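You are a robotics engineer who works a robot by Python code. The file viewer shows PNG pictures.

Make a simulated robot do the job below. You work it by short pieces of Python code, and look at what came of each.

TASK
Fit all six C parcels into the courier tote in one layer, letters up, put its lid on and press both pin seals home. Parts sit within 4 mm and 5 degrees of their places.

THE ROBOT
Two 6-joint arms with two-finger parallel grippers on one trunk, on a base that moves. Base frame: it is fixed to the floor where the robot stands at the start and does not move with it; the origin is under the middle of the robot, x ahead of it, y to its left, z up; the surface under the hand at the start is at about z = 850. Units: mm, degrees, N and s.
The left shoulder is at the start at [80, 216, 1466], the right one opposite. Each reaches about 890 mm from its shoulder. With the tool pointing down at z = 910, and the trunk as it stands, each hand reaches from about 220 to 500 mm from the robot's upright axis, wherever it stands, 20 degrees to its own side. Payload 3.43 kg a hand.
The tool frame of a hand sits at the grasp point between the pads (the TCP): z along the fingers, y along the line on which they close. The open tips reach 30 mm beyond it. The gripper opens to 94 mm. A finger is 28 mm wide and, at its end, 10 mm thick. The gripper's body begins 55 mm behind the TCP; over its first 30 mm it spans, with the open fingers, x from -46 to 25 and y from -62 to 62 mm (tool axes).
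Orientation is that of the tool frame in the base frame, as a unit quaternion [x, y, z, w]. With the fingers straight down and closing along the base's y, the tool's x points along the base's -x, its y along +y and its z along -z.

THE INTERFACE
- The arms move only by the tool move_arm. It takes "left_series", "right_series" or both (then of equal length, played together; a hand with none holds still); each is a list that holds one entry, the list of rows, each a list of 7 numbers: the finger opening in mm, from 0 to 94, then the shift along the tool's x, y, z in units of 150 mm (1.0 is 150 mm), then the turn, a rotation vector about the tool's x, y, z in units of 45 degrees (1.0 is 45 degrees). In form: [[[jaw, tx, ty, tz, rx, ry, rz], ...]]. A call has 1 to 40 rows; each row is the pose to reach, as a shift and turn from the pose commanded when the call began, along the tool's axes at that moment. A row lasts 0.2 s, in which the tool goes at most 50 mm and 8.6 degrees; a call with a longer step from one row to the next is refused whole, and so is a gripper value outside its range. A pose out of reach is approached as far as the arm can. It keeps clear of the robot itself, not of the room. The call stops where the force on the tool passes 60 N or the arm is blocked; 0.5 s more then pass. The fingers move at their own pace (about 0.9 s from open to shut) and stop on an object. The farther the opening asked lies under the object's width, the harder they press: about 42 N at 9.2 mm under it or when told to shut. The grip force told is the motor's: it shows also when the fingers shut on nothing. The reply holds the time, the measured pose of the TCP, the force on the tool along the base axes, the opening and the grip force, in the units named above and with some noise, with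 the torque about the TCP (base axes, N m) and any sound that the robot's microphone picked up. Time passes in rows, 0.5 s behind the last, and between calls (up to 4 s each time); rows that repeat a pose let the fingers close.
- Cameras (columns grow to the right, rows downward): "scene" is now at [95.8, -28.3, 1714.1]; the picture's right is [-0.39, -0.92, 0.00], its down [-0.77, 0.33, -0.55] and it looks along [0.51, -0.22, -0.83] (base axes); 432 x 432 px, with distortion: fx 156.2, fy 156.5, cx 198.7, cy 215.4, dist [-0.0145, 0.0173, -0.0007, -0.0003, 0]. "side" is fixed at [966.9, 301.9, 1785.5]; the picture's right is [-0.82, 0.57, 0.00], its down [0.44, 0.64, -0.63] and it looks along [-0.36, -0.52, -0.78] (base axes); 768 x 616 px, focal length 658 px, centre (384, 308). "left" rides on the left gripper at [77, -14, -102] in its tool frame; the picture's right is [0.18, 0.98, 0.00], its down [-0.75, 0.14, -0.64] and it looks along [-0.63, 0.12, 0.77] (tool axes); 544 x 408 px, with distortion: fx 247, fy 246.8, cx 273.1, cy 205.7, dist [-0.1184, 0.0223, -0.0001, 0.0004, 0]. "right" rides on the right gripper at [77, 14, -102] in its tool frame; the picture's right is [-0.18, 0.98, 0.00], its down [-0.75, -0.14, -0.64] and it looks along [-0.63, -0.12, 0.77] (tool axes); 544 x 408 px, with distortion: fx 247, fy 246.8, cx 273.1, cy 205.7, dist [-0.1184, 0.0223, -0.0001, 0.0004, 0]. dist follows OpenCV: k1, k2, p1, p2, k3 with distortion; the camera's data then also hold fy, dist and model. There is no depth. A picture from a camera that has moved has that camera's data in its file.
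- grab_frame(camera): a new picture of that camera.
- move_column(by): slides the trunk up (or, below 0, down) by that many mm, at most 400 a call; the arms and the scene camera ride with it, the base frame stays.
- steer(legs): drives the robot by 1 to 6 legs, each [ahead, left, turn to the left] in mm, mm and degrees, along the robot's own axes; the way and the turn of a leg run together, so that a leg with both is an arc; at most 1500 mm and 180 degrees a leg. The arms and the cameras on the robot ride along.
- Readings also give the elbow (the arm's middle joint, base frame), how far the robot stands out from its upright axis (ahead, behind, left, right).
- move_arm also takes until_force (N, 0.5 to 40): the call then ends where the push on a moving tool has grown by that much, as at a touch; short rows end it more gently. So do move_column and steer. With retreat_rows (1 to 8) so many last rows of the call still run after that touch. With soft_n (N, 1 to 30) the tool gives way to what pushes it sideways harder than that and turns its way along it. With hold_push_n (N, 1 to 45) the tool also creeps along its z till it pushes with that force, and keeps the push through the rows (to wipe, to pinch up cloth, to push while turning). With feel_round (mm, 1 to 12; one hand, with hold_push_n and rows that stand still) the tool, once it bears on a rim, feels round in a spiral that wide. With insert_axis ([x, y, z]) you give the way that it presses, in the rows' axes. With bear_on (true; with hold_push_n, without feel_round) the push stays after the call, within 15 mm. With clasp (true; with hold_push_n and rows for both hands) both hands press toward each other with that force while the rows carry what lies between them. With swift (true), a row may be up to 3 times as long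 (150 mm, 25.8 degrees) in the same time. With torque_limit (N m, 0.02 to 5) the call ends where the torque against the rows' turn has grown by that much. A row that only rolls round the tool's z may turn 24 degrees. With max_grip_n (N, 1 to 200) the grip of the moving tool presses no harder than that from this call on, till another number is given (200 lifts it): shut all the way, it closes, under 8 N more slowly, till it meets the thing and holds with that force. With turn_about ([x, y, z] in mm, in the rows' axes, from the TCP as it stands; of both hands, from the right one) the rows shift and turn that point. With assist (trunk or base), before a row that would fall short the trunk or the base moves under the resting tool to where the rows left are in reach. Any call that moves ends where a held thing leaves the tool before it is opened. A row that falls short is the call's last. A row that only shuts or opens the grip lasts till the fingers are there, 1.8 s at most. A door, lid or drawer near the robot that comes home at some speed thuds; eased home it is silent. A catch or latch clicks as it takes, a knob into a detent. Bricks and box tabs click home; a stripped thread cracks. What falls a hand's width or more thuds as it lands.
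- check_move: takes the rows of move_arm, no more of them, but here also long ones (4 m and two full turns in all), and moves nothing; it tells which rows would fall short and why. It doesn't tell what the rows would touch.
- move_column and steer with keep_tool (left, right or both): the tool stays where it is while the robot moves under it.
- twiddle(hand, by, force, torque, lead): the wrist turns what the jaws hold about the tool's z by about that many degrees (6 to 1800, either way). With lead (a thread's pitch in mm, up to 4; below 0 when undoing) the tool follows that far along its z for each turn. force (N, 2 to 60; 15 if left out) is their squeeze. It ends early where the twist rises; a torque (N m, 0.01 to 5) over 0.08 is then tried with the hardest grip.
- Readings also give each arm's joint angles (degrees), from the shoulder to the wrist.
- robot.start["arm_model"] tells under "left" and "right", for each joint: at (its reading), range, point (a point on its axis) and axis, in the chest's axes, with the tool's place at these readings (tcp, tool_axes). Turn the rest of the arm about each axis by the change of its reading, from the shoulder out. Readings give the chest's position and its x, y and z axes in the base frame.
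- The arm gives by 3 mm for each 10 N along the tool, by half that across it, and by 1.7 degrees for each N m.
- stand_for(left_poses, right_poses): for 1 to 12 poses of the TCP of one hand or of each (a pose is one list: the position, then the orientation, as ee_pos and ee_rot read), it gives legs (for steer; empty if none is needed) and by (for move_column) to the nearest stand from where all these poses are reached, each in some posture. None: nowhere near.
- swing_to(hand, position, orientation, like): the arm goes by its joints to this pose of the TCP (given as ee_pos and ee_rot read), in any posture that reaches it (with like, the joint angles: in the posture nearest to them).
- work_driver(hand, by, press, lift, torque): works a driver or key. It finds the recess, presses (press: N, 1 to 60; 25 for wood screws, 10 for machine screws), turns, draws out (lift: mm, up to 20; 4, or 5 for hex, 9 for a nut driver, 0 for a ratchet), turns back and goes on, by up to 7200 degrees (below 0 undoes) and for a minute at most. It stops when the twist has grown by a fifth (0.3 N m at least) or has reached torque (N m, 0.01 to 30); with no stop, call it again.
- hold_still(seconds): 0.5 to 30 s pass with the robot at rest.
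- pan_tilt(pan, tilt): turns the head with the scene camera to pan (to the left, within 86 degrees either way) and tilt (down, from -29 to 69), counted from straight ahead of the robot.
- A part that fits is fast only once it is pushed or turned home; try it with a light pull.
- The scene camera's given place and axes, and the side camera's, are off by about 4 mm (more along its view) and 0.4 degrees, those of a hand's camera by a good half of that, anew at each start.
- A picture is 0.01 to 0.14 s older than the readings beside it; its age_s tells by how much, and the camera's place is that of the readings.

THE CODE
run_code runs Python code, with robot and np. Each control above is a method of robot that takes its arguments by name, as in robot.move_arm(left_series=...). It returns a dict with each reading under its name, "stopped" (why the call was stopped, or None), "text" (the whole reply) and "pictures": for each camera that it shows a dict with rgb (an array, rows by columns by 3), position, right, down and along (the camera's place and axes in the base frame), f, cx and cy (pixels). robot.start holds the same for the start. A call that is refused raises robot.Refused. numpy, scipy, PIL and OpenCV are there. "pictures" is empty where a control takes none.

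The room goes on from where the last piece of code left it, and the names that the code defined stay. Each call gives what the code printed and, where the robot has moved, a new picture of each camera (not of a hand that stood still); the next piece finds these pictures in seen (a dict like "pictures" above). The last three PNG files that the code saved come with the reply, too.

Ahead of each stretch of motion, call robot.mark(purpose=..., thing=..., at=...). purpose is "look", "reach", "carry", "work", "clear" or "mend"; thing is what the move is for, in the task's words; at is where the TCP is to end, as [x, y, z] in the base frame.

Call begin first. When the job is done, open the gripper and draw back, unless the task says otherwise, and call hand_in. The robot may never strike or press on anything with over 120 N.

Request:
begin()

```text
The code runs in /workdir/runs/start0.
t: 0.0
left_ee_pos: [525.1, -90.2, 1081.5]
left_ee_rot: [-0.001, 1.0, 0.001, 0.0]
left_wrist_force: [-0.2, -0.7, -0.3]
left_torque: [-0.02, 0.01, -0.01]
left_finger_gap: 94.0
left_finger_force: 0.1
left_joint angles: [-34.6, 34.3, 0.0, 80.3, 0.0, -114.6, 34.6]
left_elbow: [271.4, 82.6, 1188.2]
right_ee_pos: [319.5, -495.2, 1000.6]
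right_ee_rot: [0.0, 1.0, 0.0, -0.001]
right_wrist_force: [-0.9, -0.3, 0.0]
right_torque: [0.04, -0.02, -0.02]
right_finger_gap: 94.1
right_finger_force: 0.0
right_joint angles: [49.6, 4.2, 0.0, 110.3, 0.0, -114.5, -49.6]
right_elbow: [122.7, -263.9, 1102.9]
trunk travel left (down, up): [-797.0, 43.0]
robot x, y, heading: [-1.5, 3.5, -0.0]
stands out: [578.0, 337.0, 313.0, 558.0]
chest position: [0.0, 0.5, 1465.0]
chest axes: [[1.0, 0.0, -0.0002], [0.0, 1.0, 0.0001], [0.0002, -0.0001, 1.0]]
head pan, tilt: [-23.2, 56.5]
at 0 s; pictures: scene, right, left, side
```

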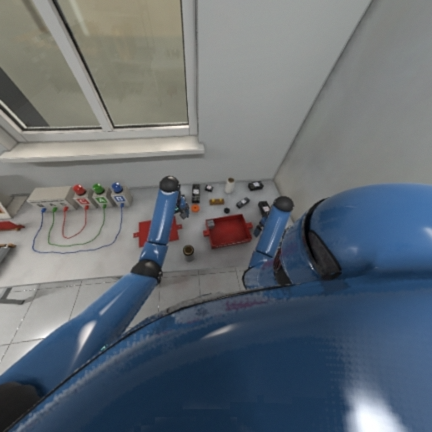

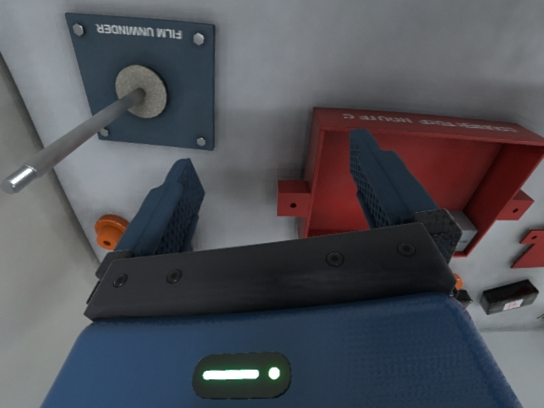

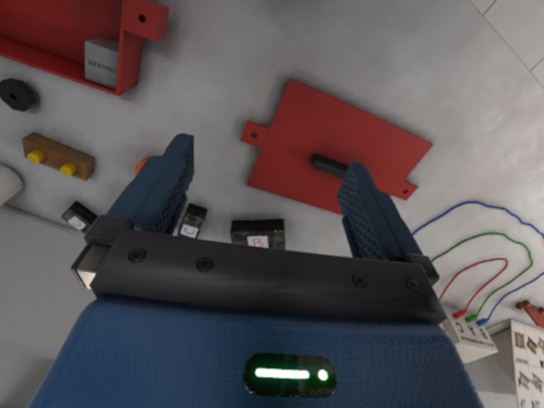

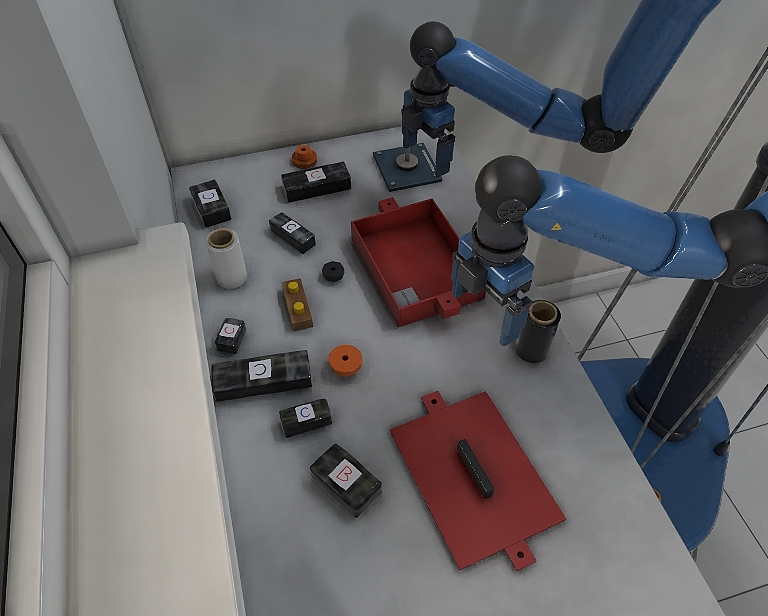

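```python
import numpy as np, cv2
from PIL import Image
st=robot.start
print(st.keys())
P=st['pictures']
for k,v in P.items():
    print(k,{a:(b if a!='rgb' else b.shape) for a,b in v.items()})
print(st['arm_model'])
def crop(pic,x0,y0,x1,y1,s,name):
    im=pic['rgb'] if isinstance(pic,dict) else pic
    c=im[y0:y1,x0:x1]
    c=cv2.resize(c,None,fx=s,fy=s,interpolation=cv2.INTER_CUBIC)
    Image.fromarray(c).save(name)
crop(P['side'],170,120,500,350,4,'a.png')
crop(P['side'],190,300,590,590,3,'b.png')
crop(P['scene'],120,160,300,280,7,'c.png')
```

```text
dict_keys(['stopped', 'text', 't', 'left_ee_pos', 'left_ee_rot', 'left_wrist_force', 'left_torque', 'left_finger_gap', 'left_finger_force', 'left_joint angles', 'left_elbow', 'right_ee_pos', 'right_ee_rot', 'right_wrist_force', 'right_torque', 'right_finger_gap', 'right_finger_force', 'right_joint angles', 'right_elbow', 'trunk travel left (down, up)', 'robot x, y, heading', 'stands out', 'chest position', 'chest axes', 'head pan, tilt', 'pictures', 'arm_model'])
scene {'position': array([  95.8,  -28.3, 1714.1]), 'right': array([-0.3943, -0.919 ,  0.    ]), 'down': array([-0.7662,  0.3287, -0.5521]), 'along': array([ 0.5074, -0.2177, -0.8338]), 'f': 156.2, 'cx': 198.7, 'cy': 215.4, 'fy': 156.5, 'dist': array([-0.0145,  0.0173, -0.0007, -0.0003,  0.    ]), 'model': 'radial', 'age_s': 0.052, 'rgb': (432, 432, 3)}
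right {'position': array([ 242.8, -480.6, 1101.7]), 'right': array([ 0.1854,  0.9826, -0.    ]), 'down': array([ 0.7541, -0.1422,  0.6412]), 'along': array([ 0.6301, -0.1189, -0.7674]), 'f': 247.0, 'cx': 273.1, 'cy': 205.7, 'fy': 246.8, 'dist': array([-1.184e-01,  2.230e-02, -1.000e-04,  4.000e-04,  0.000e+00]), 'model': 'radial', 'age_s': 0.041, 'rgb': (408, 544, 3)}
left {'position': array([ 447.2, -104.5, 1181. ]), 'right': array([-1.842e-01,  9.829e-01, -5.000e-04]), 'down': array([0.754 , 0.1416, 0.6415]), 'along': array([ 0.6306,  0.1178, -0.7672]), 'f': 247.0, 'cx': 273.1, 'cy': 205.7, 'fy': 246.8, 'dist': array([-1.184e-01,  2.230e-02, -1.000e-04,  4.000e-04,  0.000e+00]), 'model': 'radial', 'age_s': 0.051, 'rgb': (408, 544, 3)}
side {'position': array([ 966.9,  301.9, 1785.5]), 'right': array([-0.8229,  0.5682,  0.    ]), 'down': array([ 0.4422,  0.6403, -0.6281]), 'along': array([-0.3569, -0.5168, -0.7781]), 'f': 658.0, 'cx': 384.0, 'cy': 308.0, 'age_s': 0.027, 'rgb': (616, 768, 3)}
{'left': {'at': [-34.57, 34.33, 0.0, 80.29, 0.0, -114.61, 34.57], 'range': [[-107.0, 107.0], [-66.0, 124.0], [0.0, 0.0], [2.0, 147.0], [-164.0, 164.0], [-115.0, 115.0], [-172.0, 172.0]], 'point': [[79.7, 215.8, 102.1], [79.7, 215.8, 0.2], [130.2, 181.0, -89.6], [273.2, 82.5, -278.2], [362.0, 21.3, -269.5], [523.6, -90.1, -179.5], [523.6, -90.1, -249.5]], 'axis': [[-0.0002, 0.0001, 1.0], [-0.5674, -0.8234, 0.0], [0.0, 0.0, 0.0], [-0.5674, -0.8234, 0.0], [-0.7485, 0.5158, -0.4167], [-0.5674, -0.8234, -0.0001], [-0.0003, 0.0001, 1.0]], 'slides': [False, False, False, False, False, False, False], 'tcp': [523.7, -90.1, -384.5], 'tool_axes': [[-1.0, 0.0, -0.0003], [0.0, 1.0, -0.0001], [0.0003, -0.0001, -1.0]]}, 'right': {'at': [49.55, 4.23, 0.0, 110.3, 0.0, -114.52, -49.56], 'range': [[-107.0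, 107.0], [-66.0, 124.0], [0.0, 0.0], [2.0, 147.0], [-164.0, 164.0], [-115.0, 115.0], [-172.0, 172.0]], 'point': [[79.7, -215.4, 102.1], [79.7, -215.4, 0.3], [84.9, -221.6, -108.2], [121.1, -263.9, -358.5], [191.0, -346.0, -349.9], [318.4, -495.5, -260.3], [318.4, -495.5, -330.3]], 'axis': [[0.0002, -0.0001, -1.0], [-0.761, -0.6487, -0.0001], [0.0, 0.0, 0.0], [-0.761, -0.6487, -0.0001], [0.5901, -0.6923, 0.4153], [-0.7611, -0.6487, 0.0], [0.0002, -0.0002, -1.0]], 'slides': [False, False, False, False, False, False, False], 'tcp': [318.5, -495.5, -465.3], 'tool_axes': [[-1.0, -0.0001, -0.0002], [-0.0001, 1.0, -0.0002], [0.0002, -0.0002, -1.0]]}}
at 0 s; pictures: a.png, b.png, c.png
```

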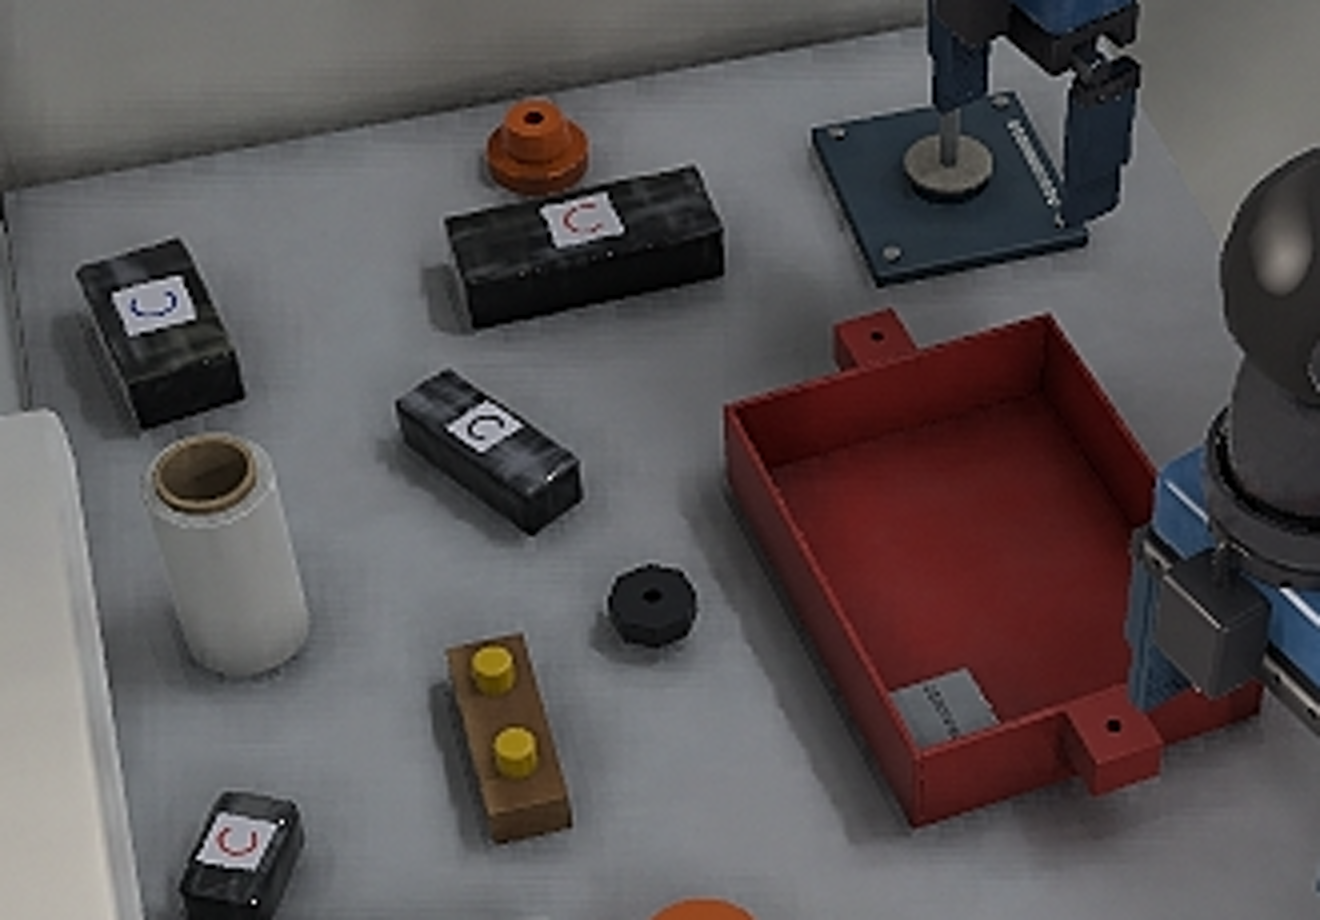

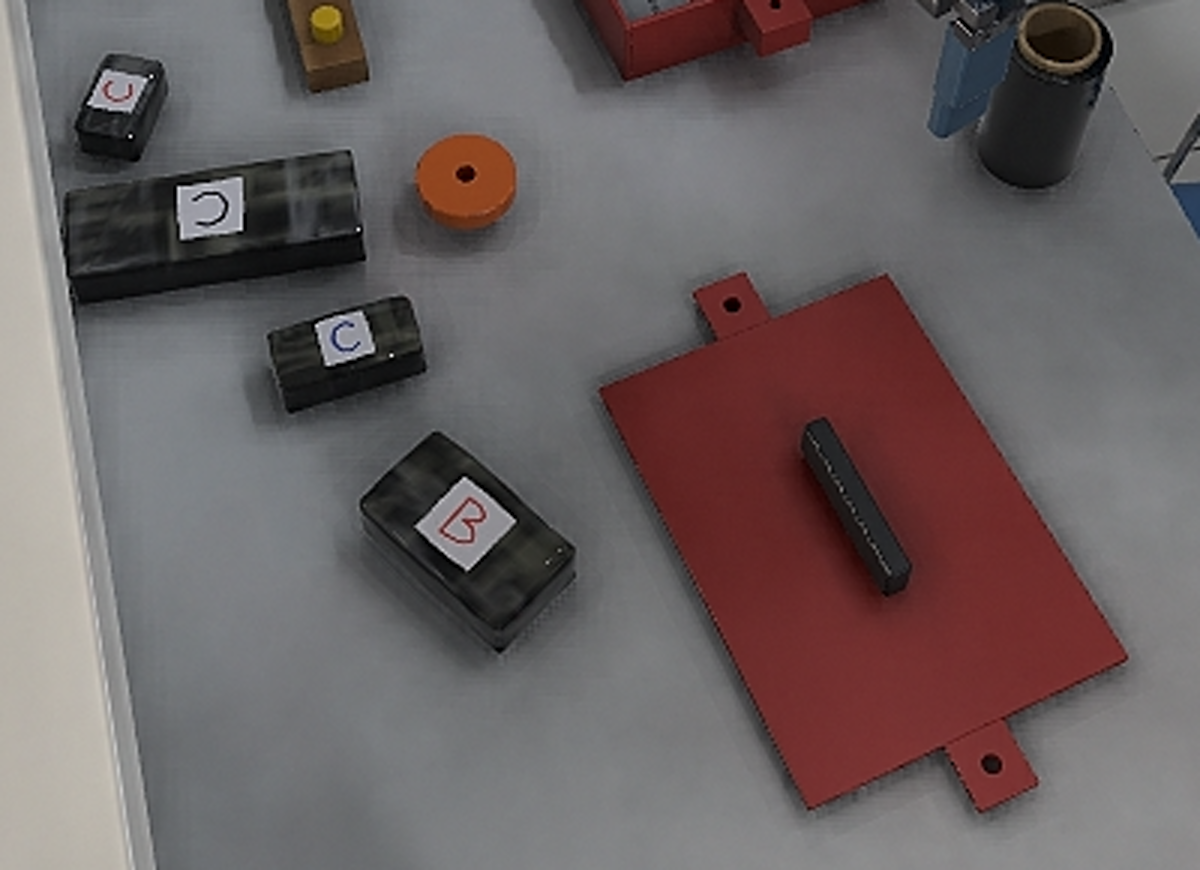

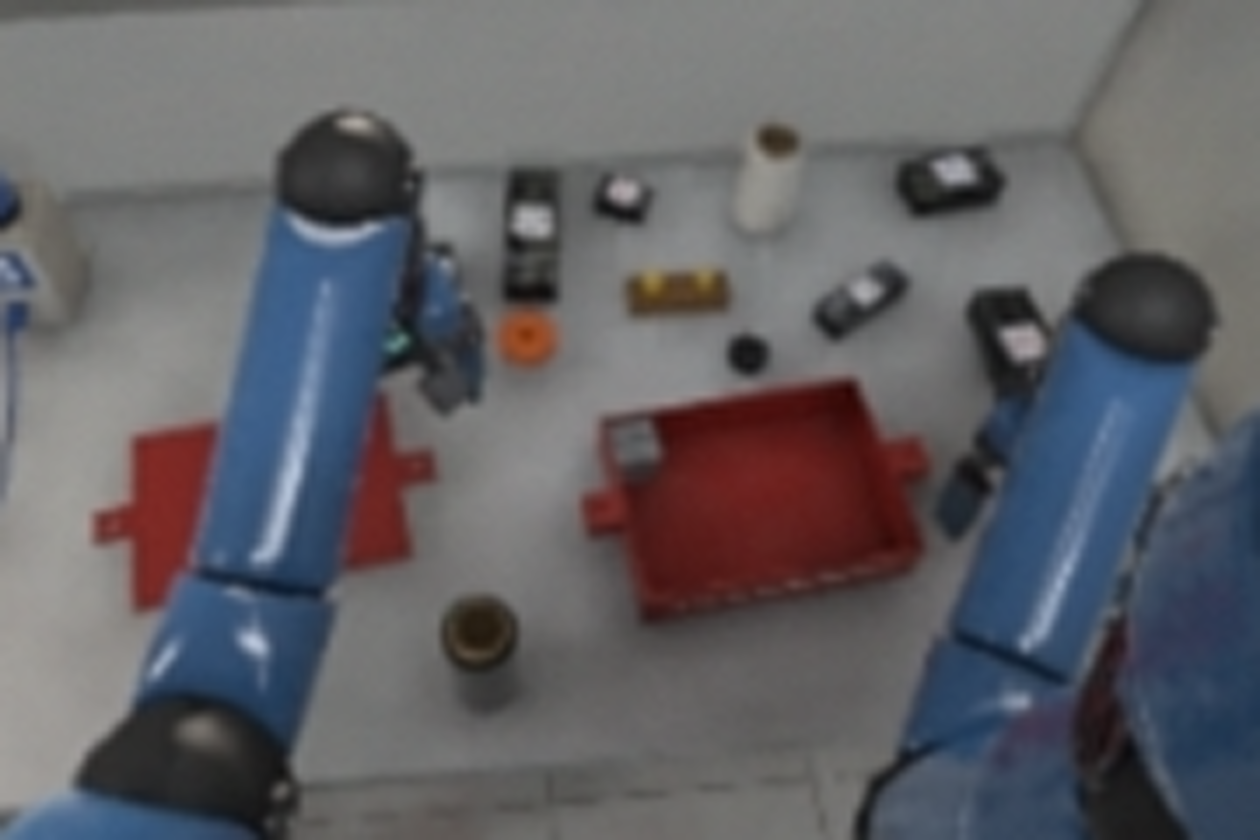

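```python
from scipy.spatial.transform import Rotation as Rot
from scipy.optimize import least_squares
def camR(p):
    R=np.array([p['right'],p['down'],p['along']],float)
    u,s,vt=np.linalg.svd(R); return u@vt
def K(p): return np.array([[p['f'],0,p['cx']],[0,p.get('fy',p['f']),p['cy']],[0,0,1.]])
def D(p): return np.array(p.get('dist',np.zeros(5)),float)
def proj(p,X):
    X=np.atleast_2d(np.array(X,float))
    Xc=(X-p['position'])@camR(p).T
    x=Xc[:,0]/Xc[:,2]; y=Xc[:,1]/Xc[:,2]
    k1,k2,p1,p2,k3=D(p); r2=x*x+y*y
    rad=1+k1*r2+k2*r2*r2+k3*r2**3
    xd=x*rad+2*p1*x*y+p2*(r2+2*x*x); yd=y*rad+p1*(r2+2*y*y)+2*p2*x*y
    k=K(p)
    return np.c_[k[0,0]*xd+k[0,2],k[1,1]*yd+k[1,2]]
def ray(p,uv):
    uv=np.array(uv,float).reshape(-1,1,2)
    n=cv2.undistortPointsIter(uv,K(p),D(p),None,None,(cv2.TERM_CRITERIA_COUNT|cv2.TERM_CRITERIA_EPS,100,1e-9)).reshape(-1,2)
    d=np.c_[n,np.ones(len(n))]@camR(p)
    return d/np.linalg.norm(d,axis=1)[:,None]
def bp(p,uv,z):
    d=ray(p,uv); t=(z-p['position'][2])/d[:,2]
    return p['position']+d*t[:,None]
def tri(obs):
    A=np.zeros((3,3));b=np.zeros(3)
    for p,uv in obs:
        d=ray(p,uv)[0];M=np.eye(3)-np.outer(d,d);A+=M;b+=M@p['position']
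    X=np.linalg.solve(A,b)
    return X,[np.round(proj(p,X)[0]-uv,1) for p,uv in obs]
def ortho(p,z,x0,x1,y0,y1,s=2,name=None,grid=50,gain=1.0):
    # picture: up = +x, left = +y
    xs=np.arange(x1,x0,-1/s); ys=np.arange(y1,y0,-1/s)
    Y,X=np.meshgrid(ys,xs)
    uv=proj(p,np.c_[X.ravel(),Y.ravel(),np.full(X.size,z)]).astype(np.float32)
    im=cv2.remap(p['rgb'],uv[:,0].reshape(X.shape),uv[:,1].reshape(X.shape),cv2.INTER_CUBIC)
    if gain!=1: im=(255*(im/255.)**(1/gain)).astype(np.uint8)
    im=np.ascontiguousarray(im)
    if grid:
        for x in np.arange(np.ceil(x0/grid)*grid,x1,grid):
            r=int(round((x1-x)*s)); cv2.line(im,(0,r),(12,r),(0,255,255),1); cv2.putText(im,str(int(x)),(14,r+4),0,0.45,(255,255,0),1)
            for y in np.arange(np.ceil(y0/grid)*grid,y1,grid):
                c=int(round((y1-y)*s)); cv2.drawMarker(im,(c,r),(0,255,255),cv2.MARKER_CROSS,5,1)
        for y in np.arange(np.ceil(y0/grid)*grid,y1,grid):
            c=int(round((y1-y)*s)); cv2.putText(im,str(int(y)),(c-14,14),0,0.45,(255,255,0),1)
    if name: Image.fromarray(im).save(name)
    return im
ortho(P['side'],885,200,800,-750,150,1.6,'a.png',gain=1.4)
ortho(P['scene'],885,200,800,-750,150,1.6,'b.png',gain=1.4)
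crop(P['left'],0,0,544,408,2.5,'c.png')
```

```text
at 0 s; pictures: a.png, b.png, c.png
```

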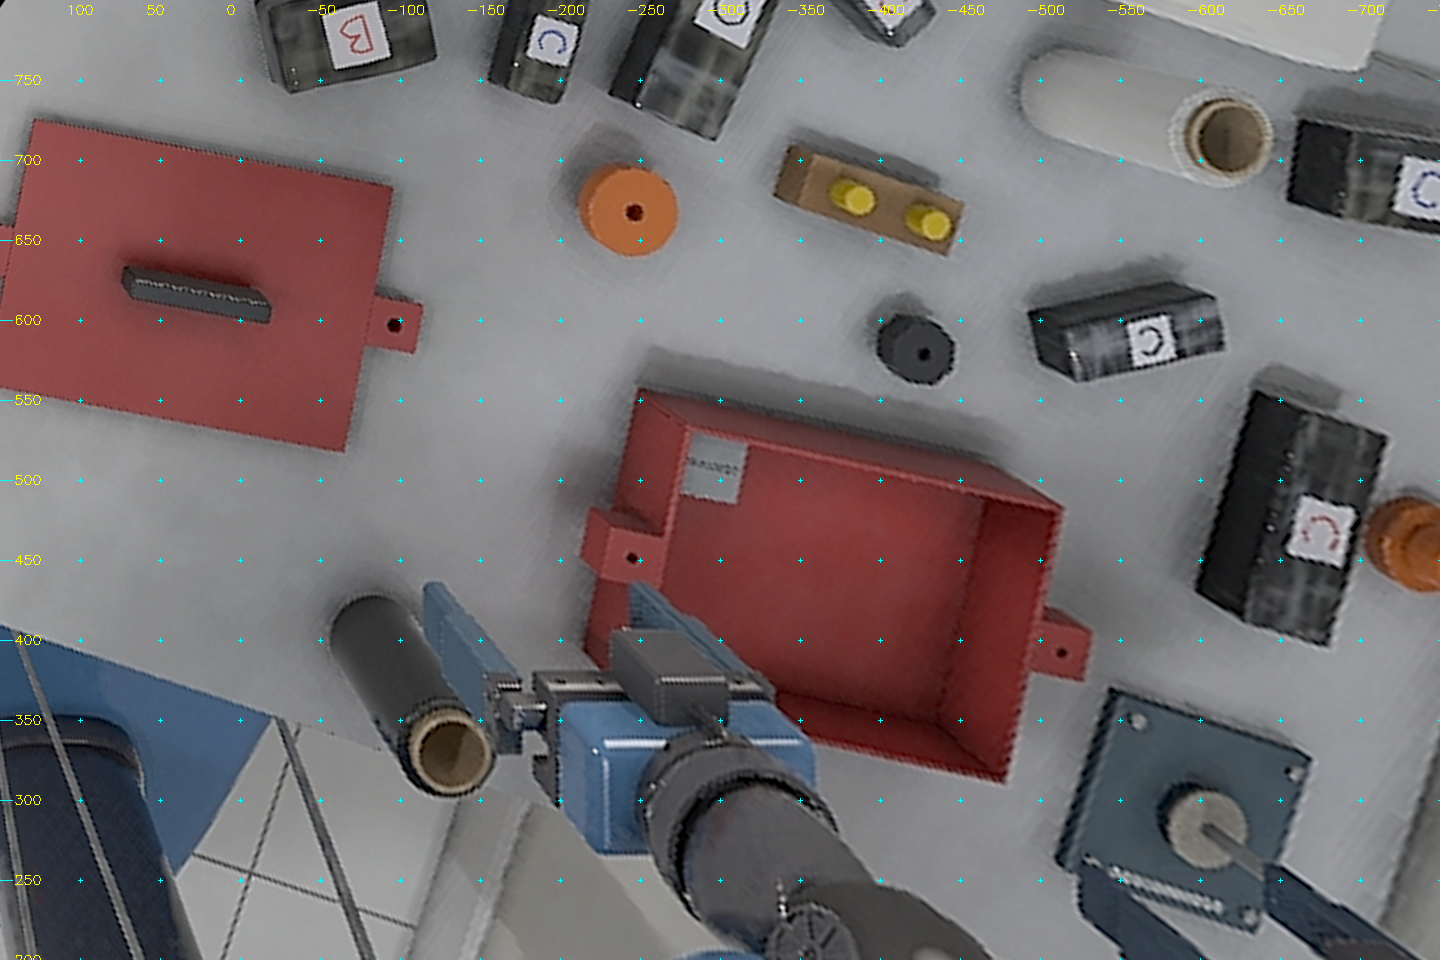

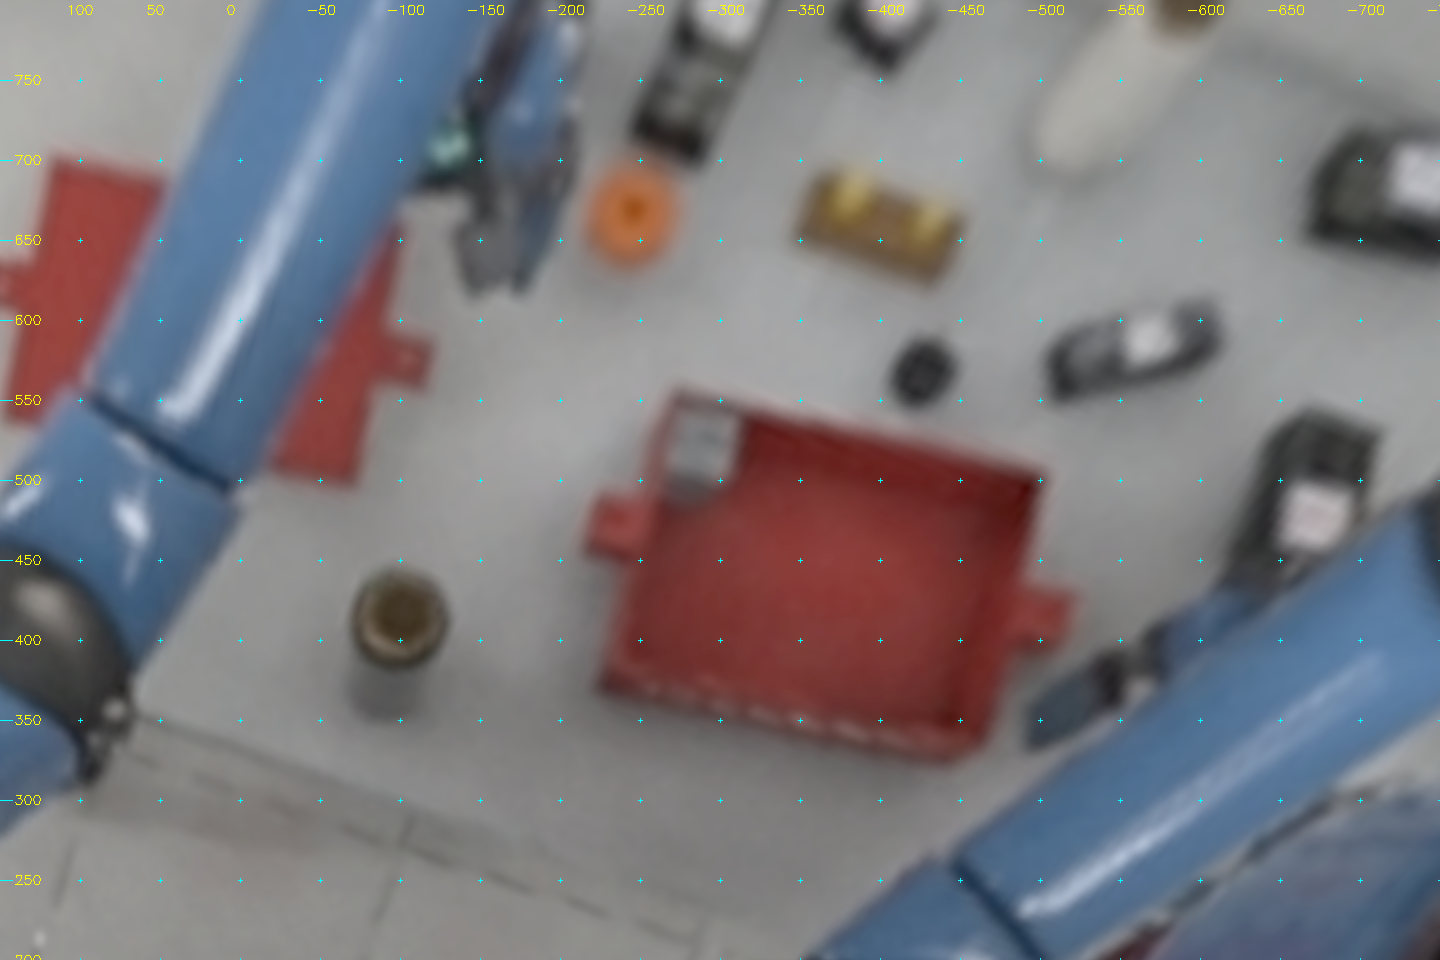

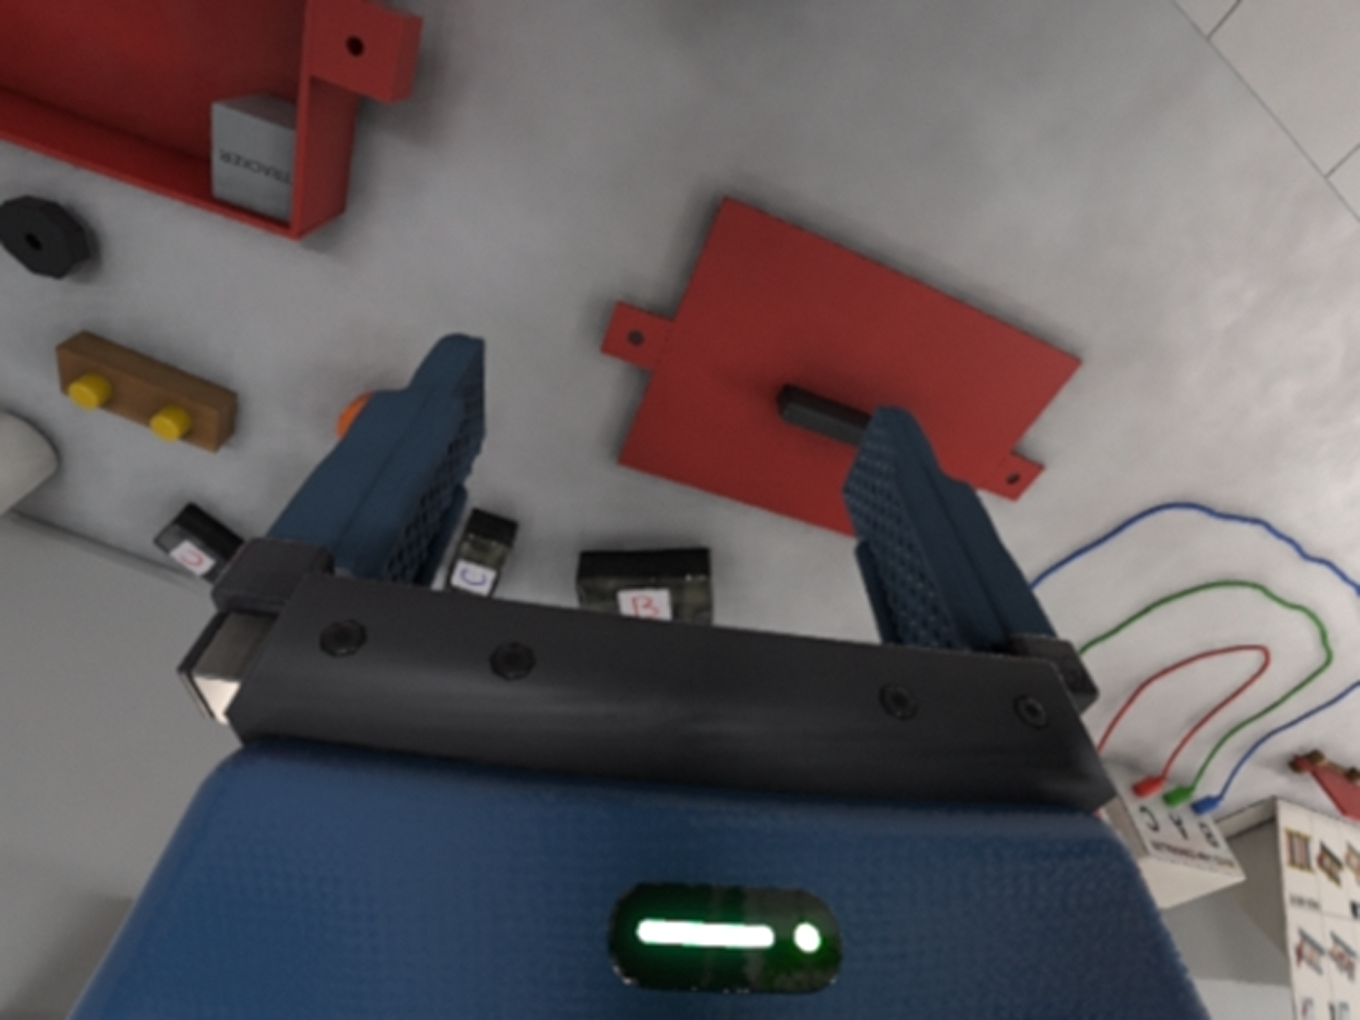

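```python
def grab(cam,n=6):
    acc=None;pos=[];R=[]
    for i in range(n):
        r=robot.grab_frame(camera=cam); p=r['pictures'][cam]
        acc=p['rgb'].astype(float) if acc is None else acc+p['rgb']
        pos.append(p['position']);R.append([p['right'],p['down'],p['along']])
    q=dict(p); q['rgb']=np.clip(acc/n+.5,0,255).astype(np.uint8); q['position']=np.mean(pos,0)
    R=np.mean(R,0); q['right'],q['down'],q['along']=R
    q['r']={k:v for k,v in r.items() if k!='pictures'}
    return q
S0=grab('side',8);C0=grab('scene',8);L0=grab('left',6);R0=grab('right',6)
def zoom(p,cx,cy,w,s,name=None,gain=1.6,pts=None,lines=None,h=None):
    h=h or w
    x0=int(cx-w/2);y0=int(cy-h/2)
    M=np.array([[s,0,-(x0-0.5)*s-0.5],[0,s,-(y0-0.5)*s-0.5]],float)
    im=cv2.warpAffine(p['rgb'],M,(int(w*s),int(h*s)),flags=cv2.INTER_CUBIC)
    im=(255*(im/255.)**(1/gain)).astype(np.uint8)
    f=lambda u:(int(round(((u[0]-x0+0.5)*s-0.5)*16)),int(round(((u[1]-y0+0.5)*s-0.5)*16)))
    step=10 if w<200 else 20
    for x in range((x0//step+1)*step,x0+w,step):
        c=f((x,0))[0]//16; cv2.line(im,(c,0),(c,8),(255,255,0),1); cv2.putText(im,str(x),(c-12,20),0,0.4,(255,255,0),1)
    for y in range((y0//step+1)*step,y0+h,step):
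        c=f((0,y))[1]//16; cv2.line(im,(0,c),(8,c),(255,255,0),1); cv2.putText(im,str(y),(10,c+4),0,0.4,(255,255,0),1)
    if lines is not None:
        for l in lines:
            for a,b in zip(l[:-1],l[1:]): cv2.line(im,f(a),f(b),(0,255,0),1,cv2.LINE_AA,4)
    if pts is not None:
        for a in pts: cv2.circle(im,f(a),32,(0,255,255),-1,cv2.LINE_AA,4)
    if name: Image.fromarray(im).save(name)
    return im
zoom(S0,270,205,180,8,'a.png',h=120)
zoom(S0,290,385,180,8,'b.png',h=140)
zoom(S0,420,262,160,8,'c.png',h=140)
print(L0['r']['text'])
```

```text
taken
at 0 s; pictures: a.png, b.png, c.png
```

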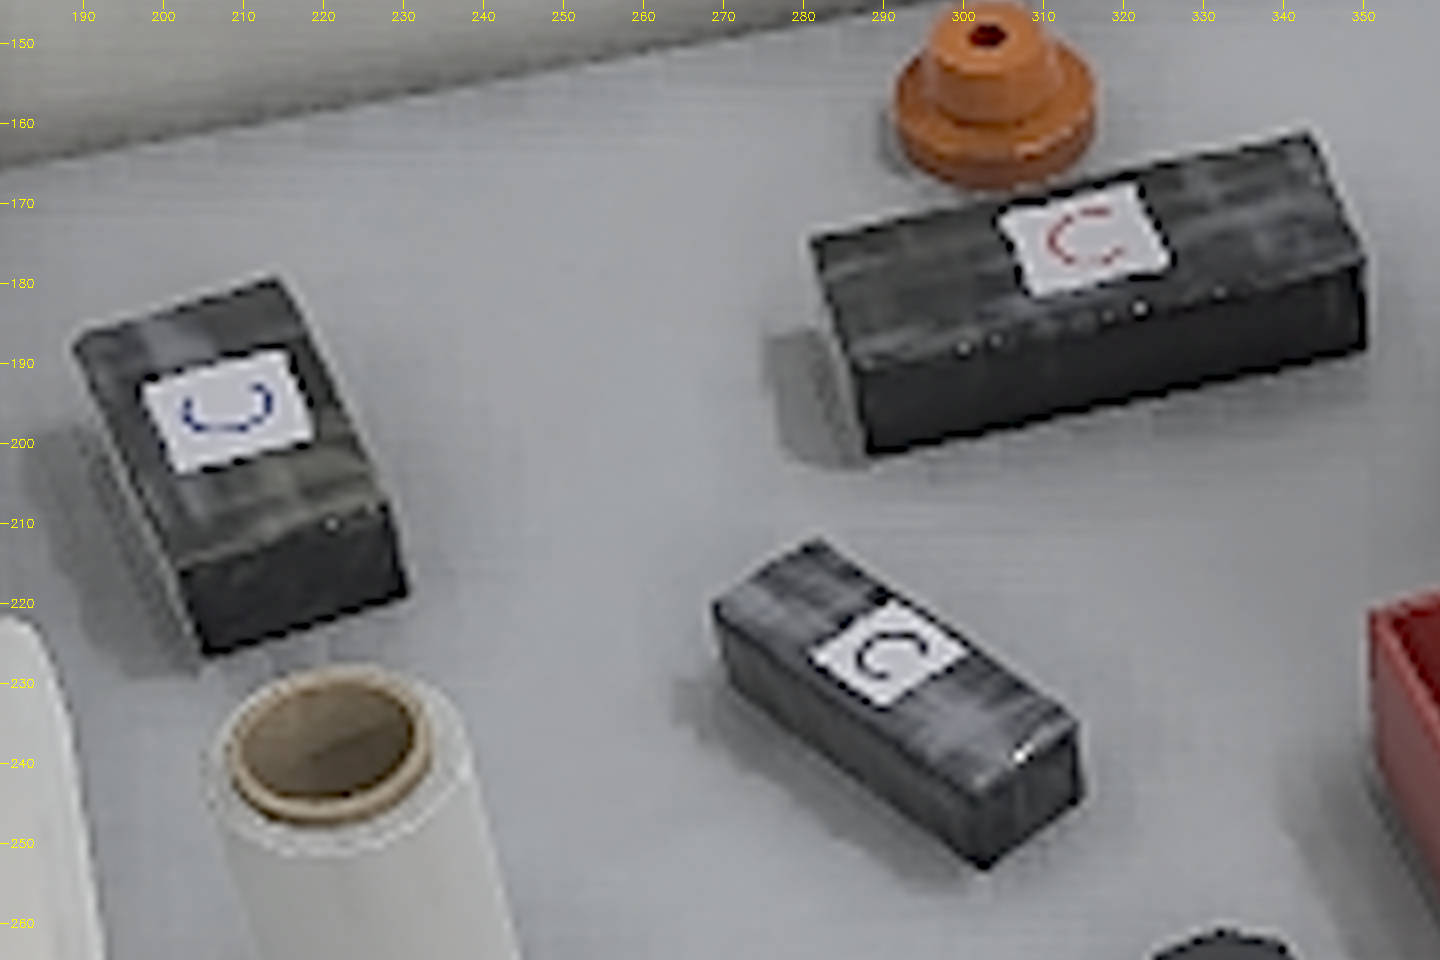

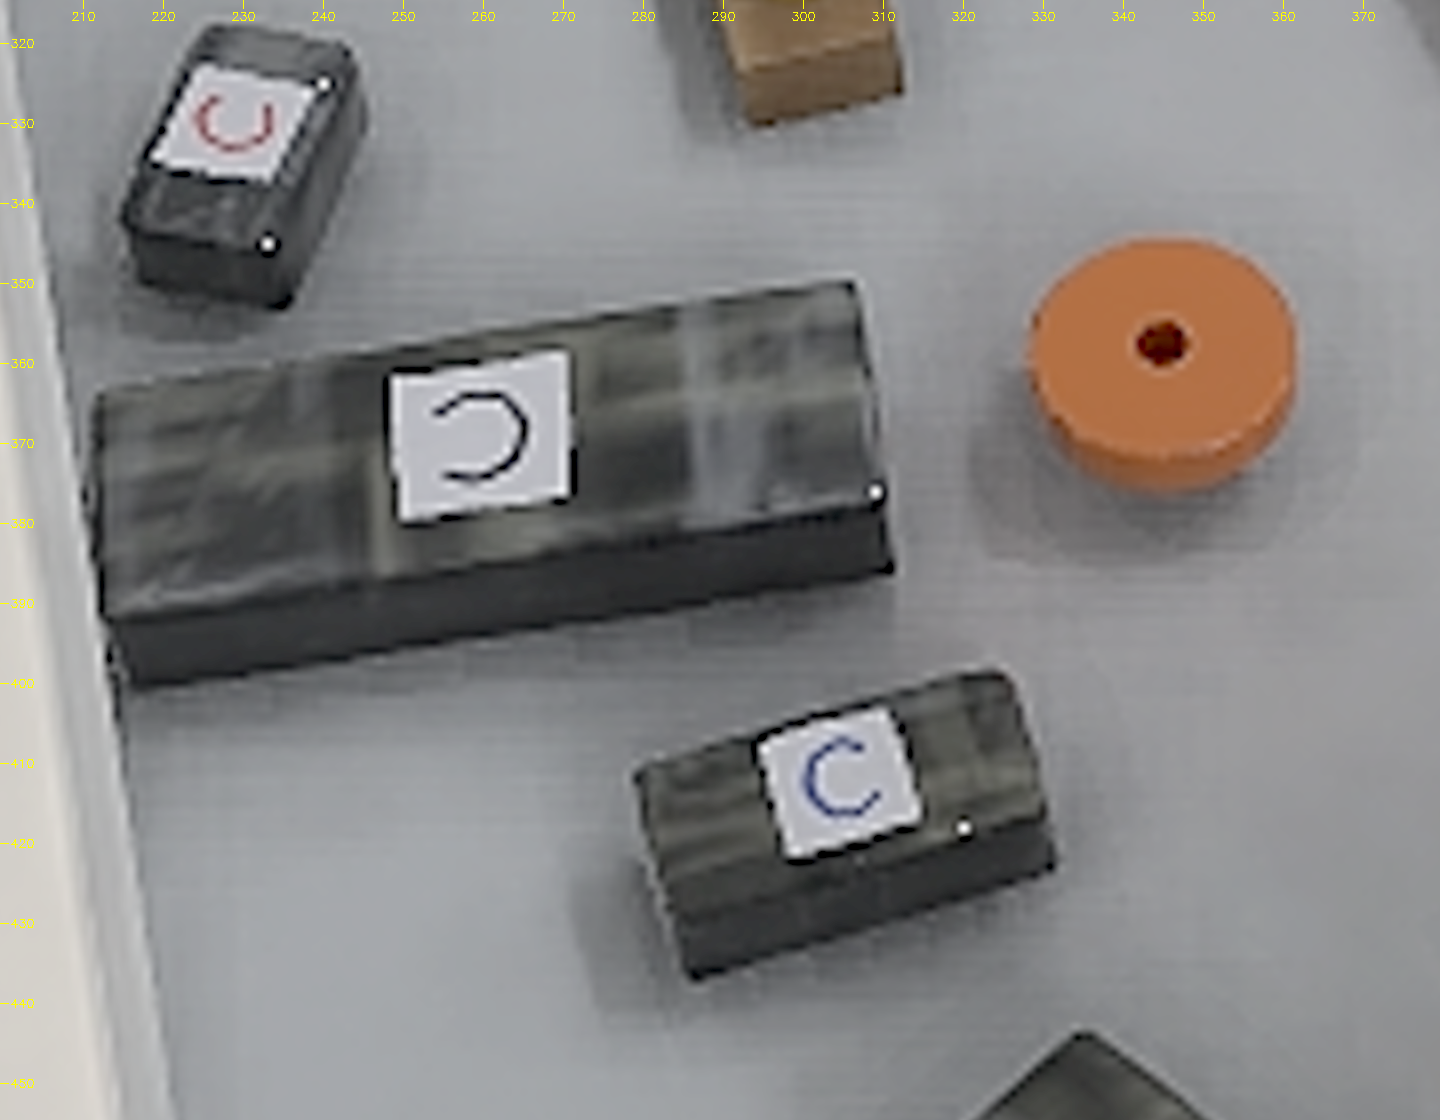

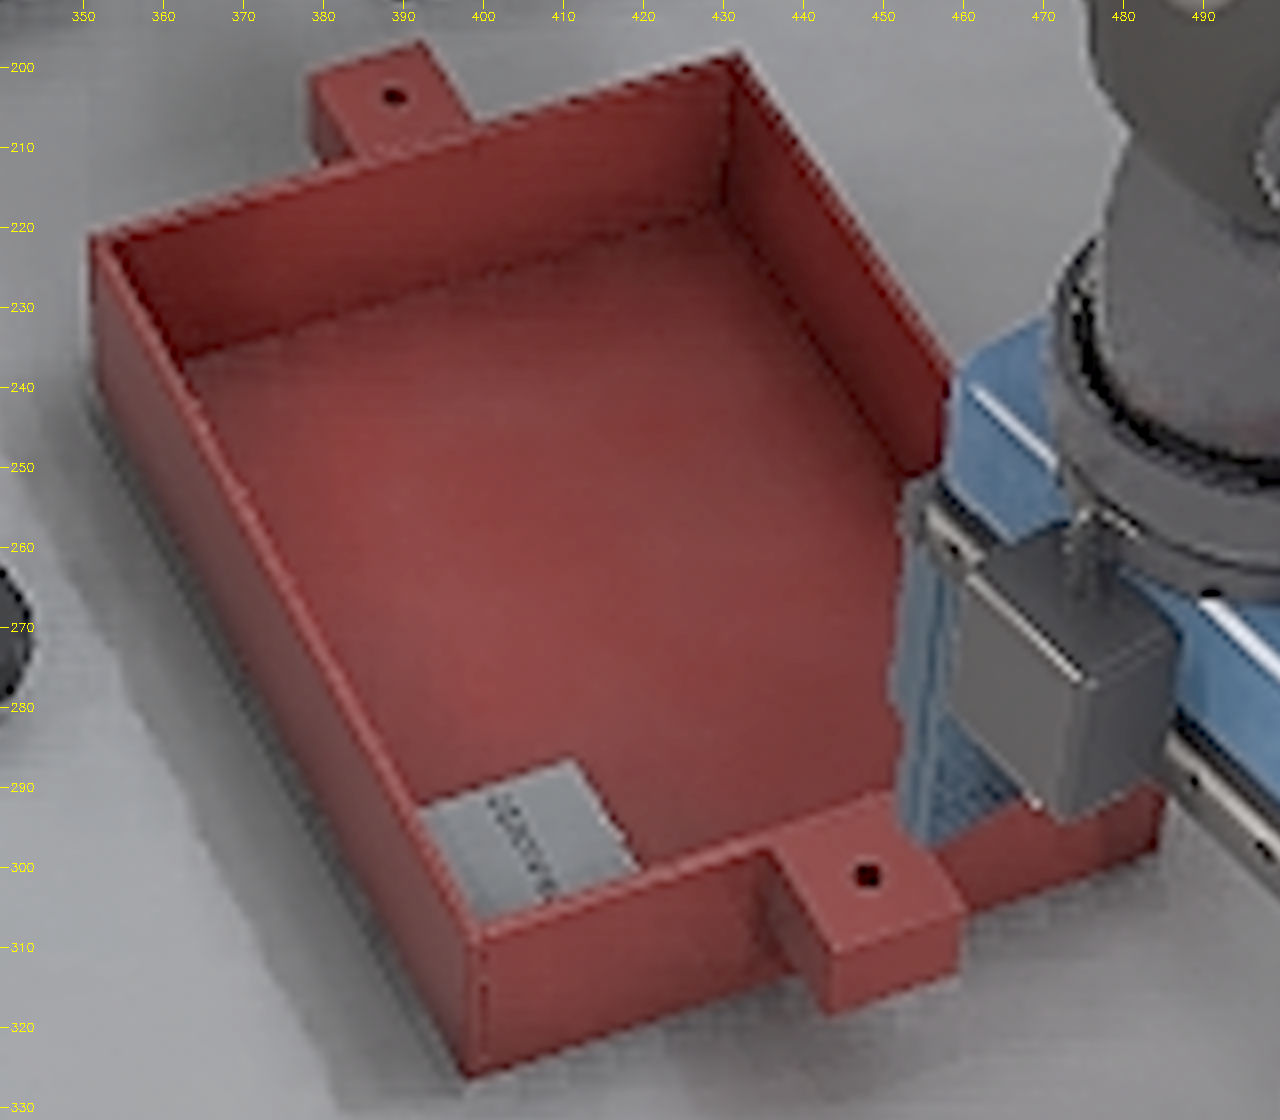

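```python
def px(x0,y0,s,pts): return np.array([[x0+(X+.5)/s-.5,y0+(Y+.5)/s-.5] for X,Y in pts])
def rect(cx,cy,a,L,W,z):
    c,s=np.cos(np.radians(a)),np.sin(np.radians(a))
    return np.array([[cx+c*i*L/2-s*j*W/2,cy+s*i*L/2+c*j*W/2,z] for i,j in [(1,1),(1,-1),(-1,-1),(-1,1)]])
def fitbox(p,top,bot,z0=850):
    T=bp(p,top,z0+35); c=T.mean(0)
    e=T[1]-T[0]; e2=T[2]-T[1]
    if np.linalg.norm(e)<np.linalg.norm(e2): e,e2=e2,e
    x=[c[0],c[1],np.degrees(np.arctan2(e[1],e[0])),np.linalg.norm(e),np.linalg.norm(e2),35]
    def res(x):
        a=proj(p,rect(*x[:5],z0+x[5]));b=proj(p,rect(*x[:5],z0))
        r=[]
        for t in top: d=a-t; r+=list(d[np.argmin((d**2).sum(1))])
        for t in bot: d=b-t; r+=list(d[np.argmin((d**2).sum(1))])
        return r
    s=least_squares(res,x); return s.x,np.sqrt(np.mean(s.fun**2))
obs={
'P1':(px(180,145,8,[(70,338),(278,277),(392,503),(180,570)]),px(180,145,8,[(205,660),(410,597)])),
'P2':(px(180,145,8,[(808,238),(1310,130),(1366,255),(857,370)]),px(180,145,8,[(868,457),(1367,350)])),
'P3':(px(180,145,8,[(710,603),(817,537),(1080,722),(975,790)]),px(180,145,8,[(985,872),(1085,798),(718,675)])),
'P4':(px(200,315,8,[(205,20),(359,42),(285,250),(118,222)]),px(200,315,8,[(290,314),(133,292),(370,115)])),
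'P5':(px(200,315,8,[(92,395),(856,280),(884,500),(102,618)]),px(200,315,8,[(130,692),(895,573)])),
'P6':(px(200,315,8,[(632,768),(1008,665),(1046,815),(670,920)]),px(200,315,8,[(692,983),(1057,868)])),
}
B={}
for k,(t,b) in obs.items():
    B[k],e=fitbox(S0,t,b); print(k,np.round(B[k],1),round(e,2))
zoom(L0,90,60,180,8,'a.png',h=120)
zoom(R0,410,190,280,5,'b.png',h=200)
zoom(L0,330,150,210,6,'c.png',h=160)
```

```text
P1 [ 682.3 -742.8   81.5   97.1   54.8   31.3] 0.18
P2 [ 467.1 -676.6  163.9  137.3   54.4   31.2] 0.23
P3 [ 584.2 -574.7  102.1   97.7   34.2   25.9] 0.34
P4 [ 798.5 -412.9   45.    55.9   35.7   24.3] 0.5
P5 [ 793.1 -307.7  155.8  157.9   55.2   28.4] 0.17
P6 [ 773.  -198.9  163.7   75.7   35.3   24. ] 0.38
at 0 s; pictures: a.png, b.png, c.png
```

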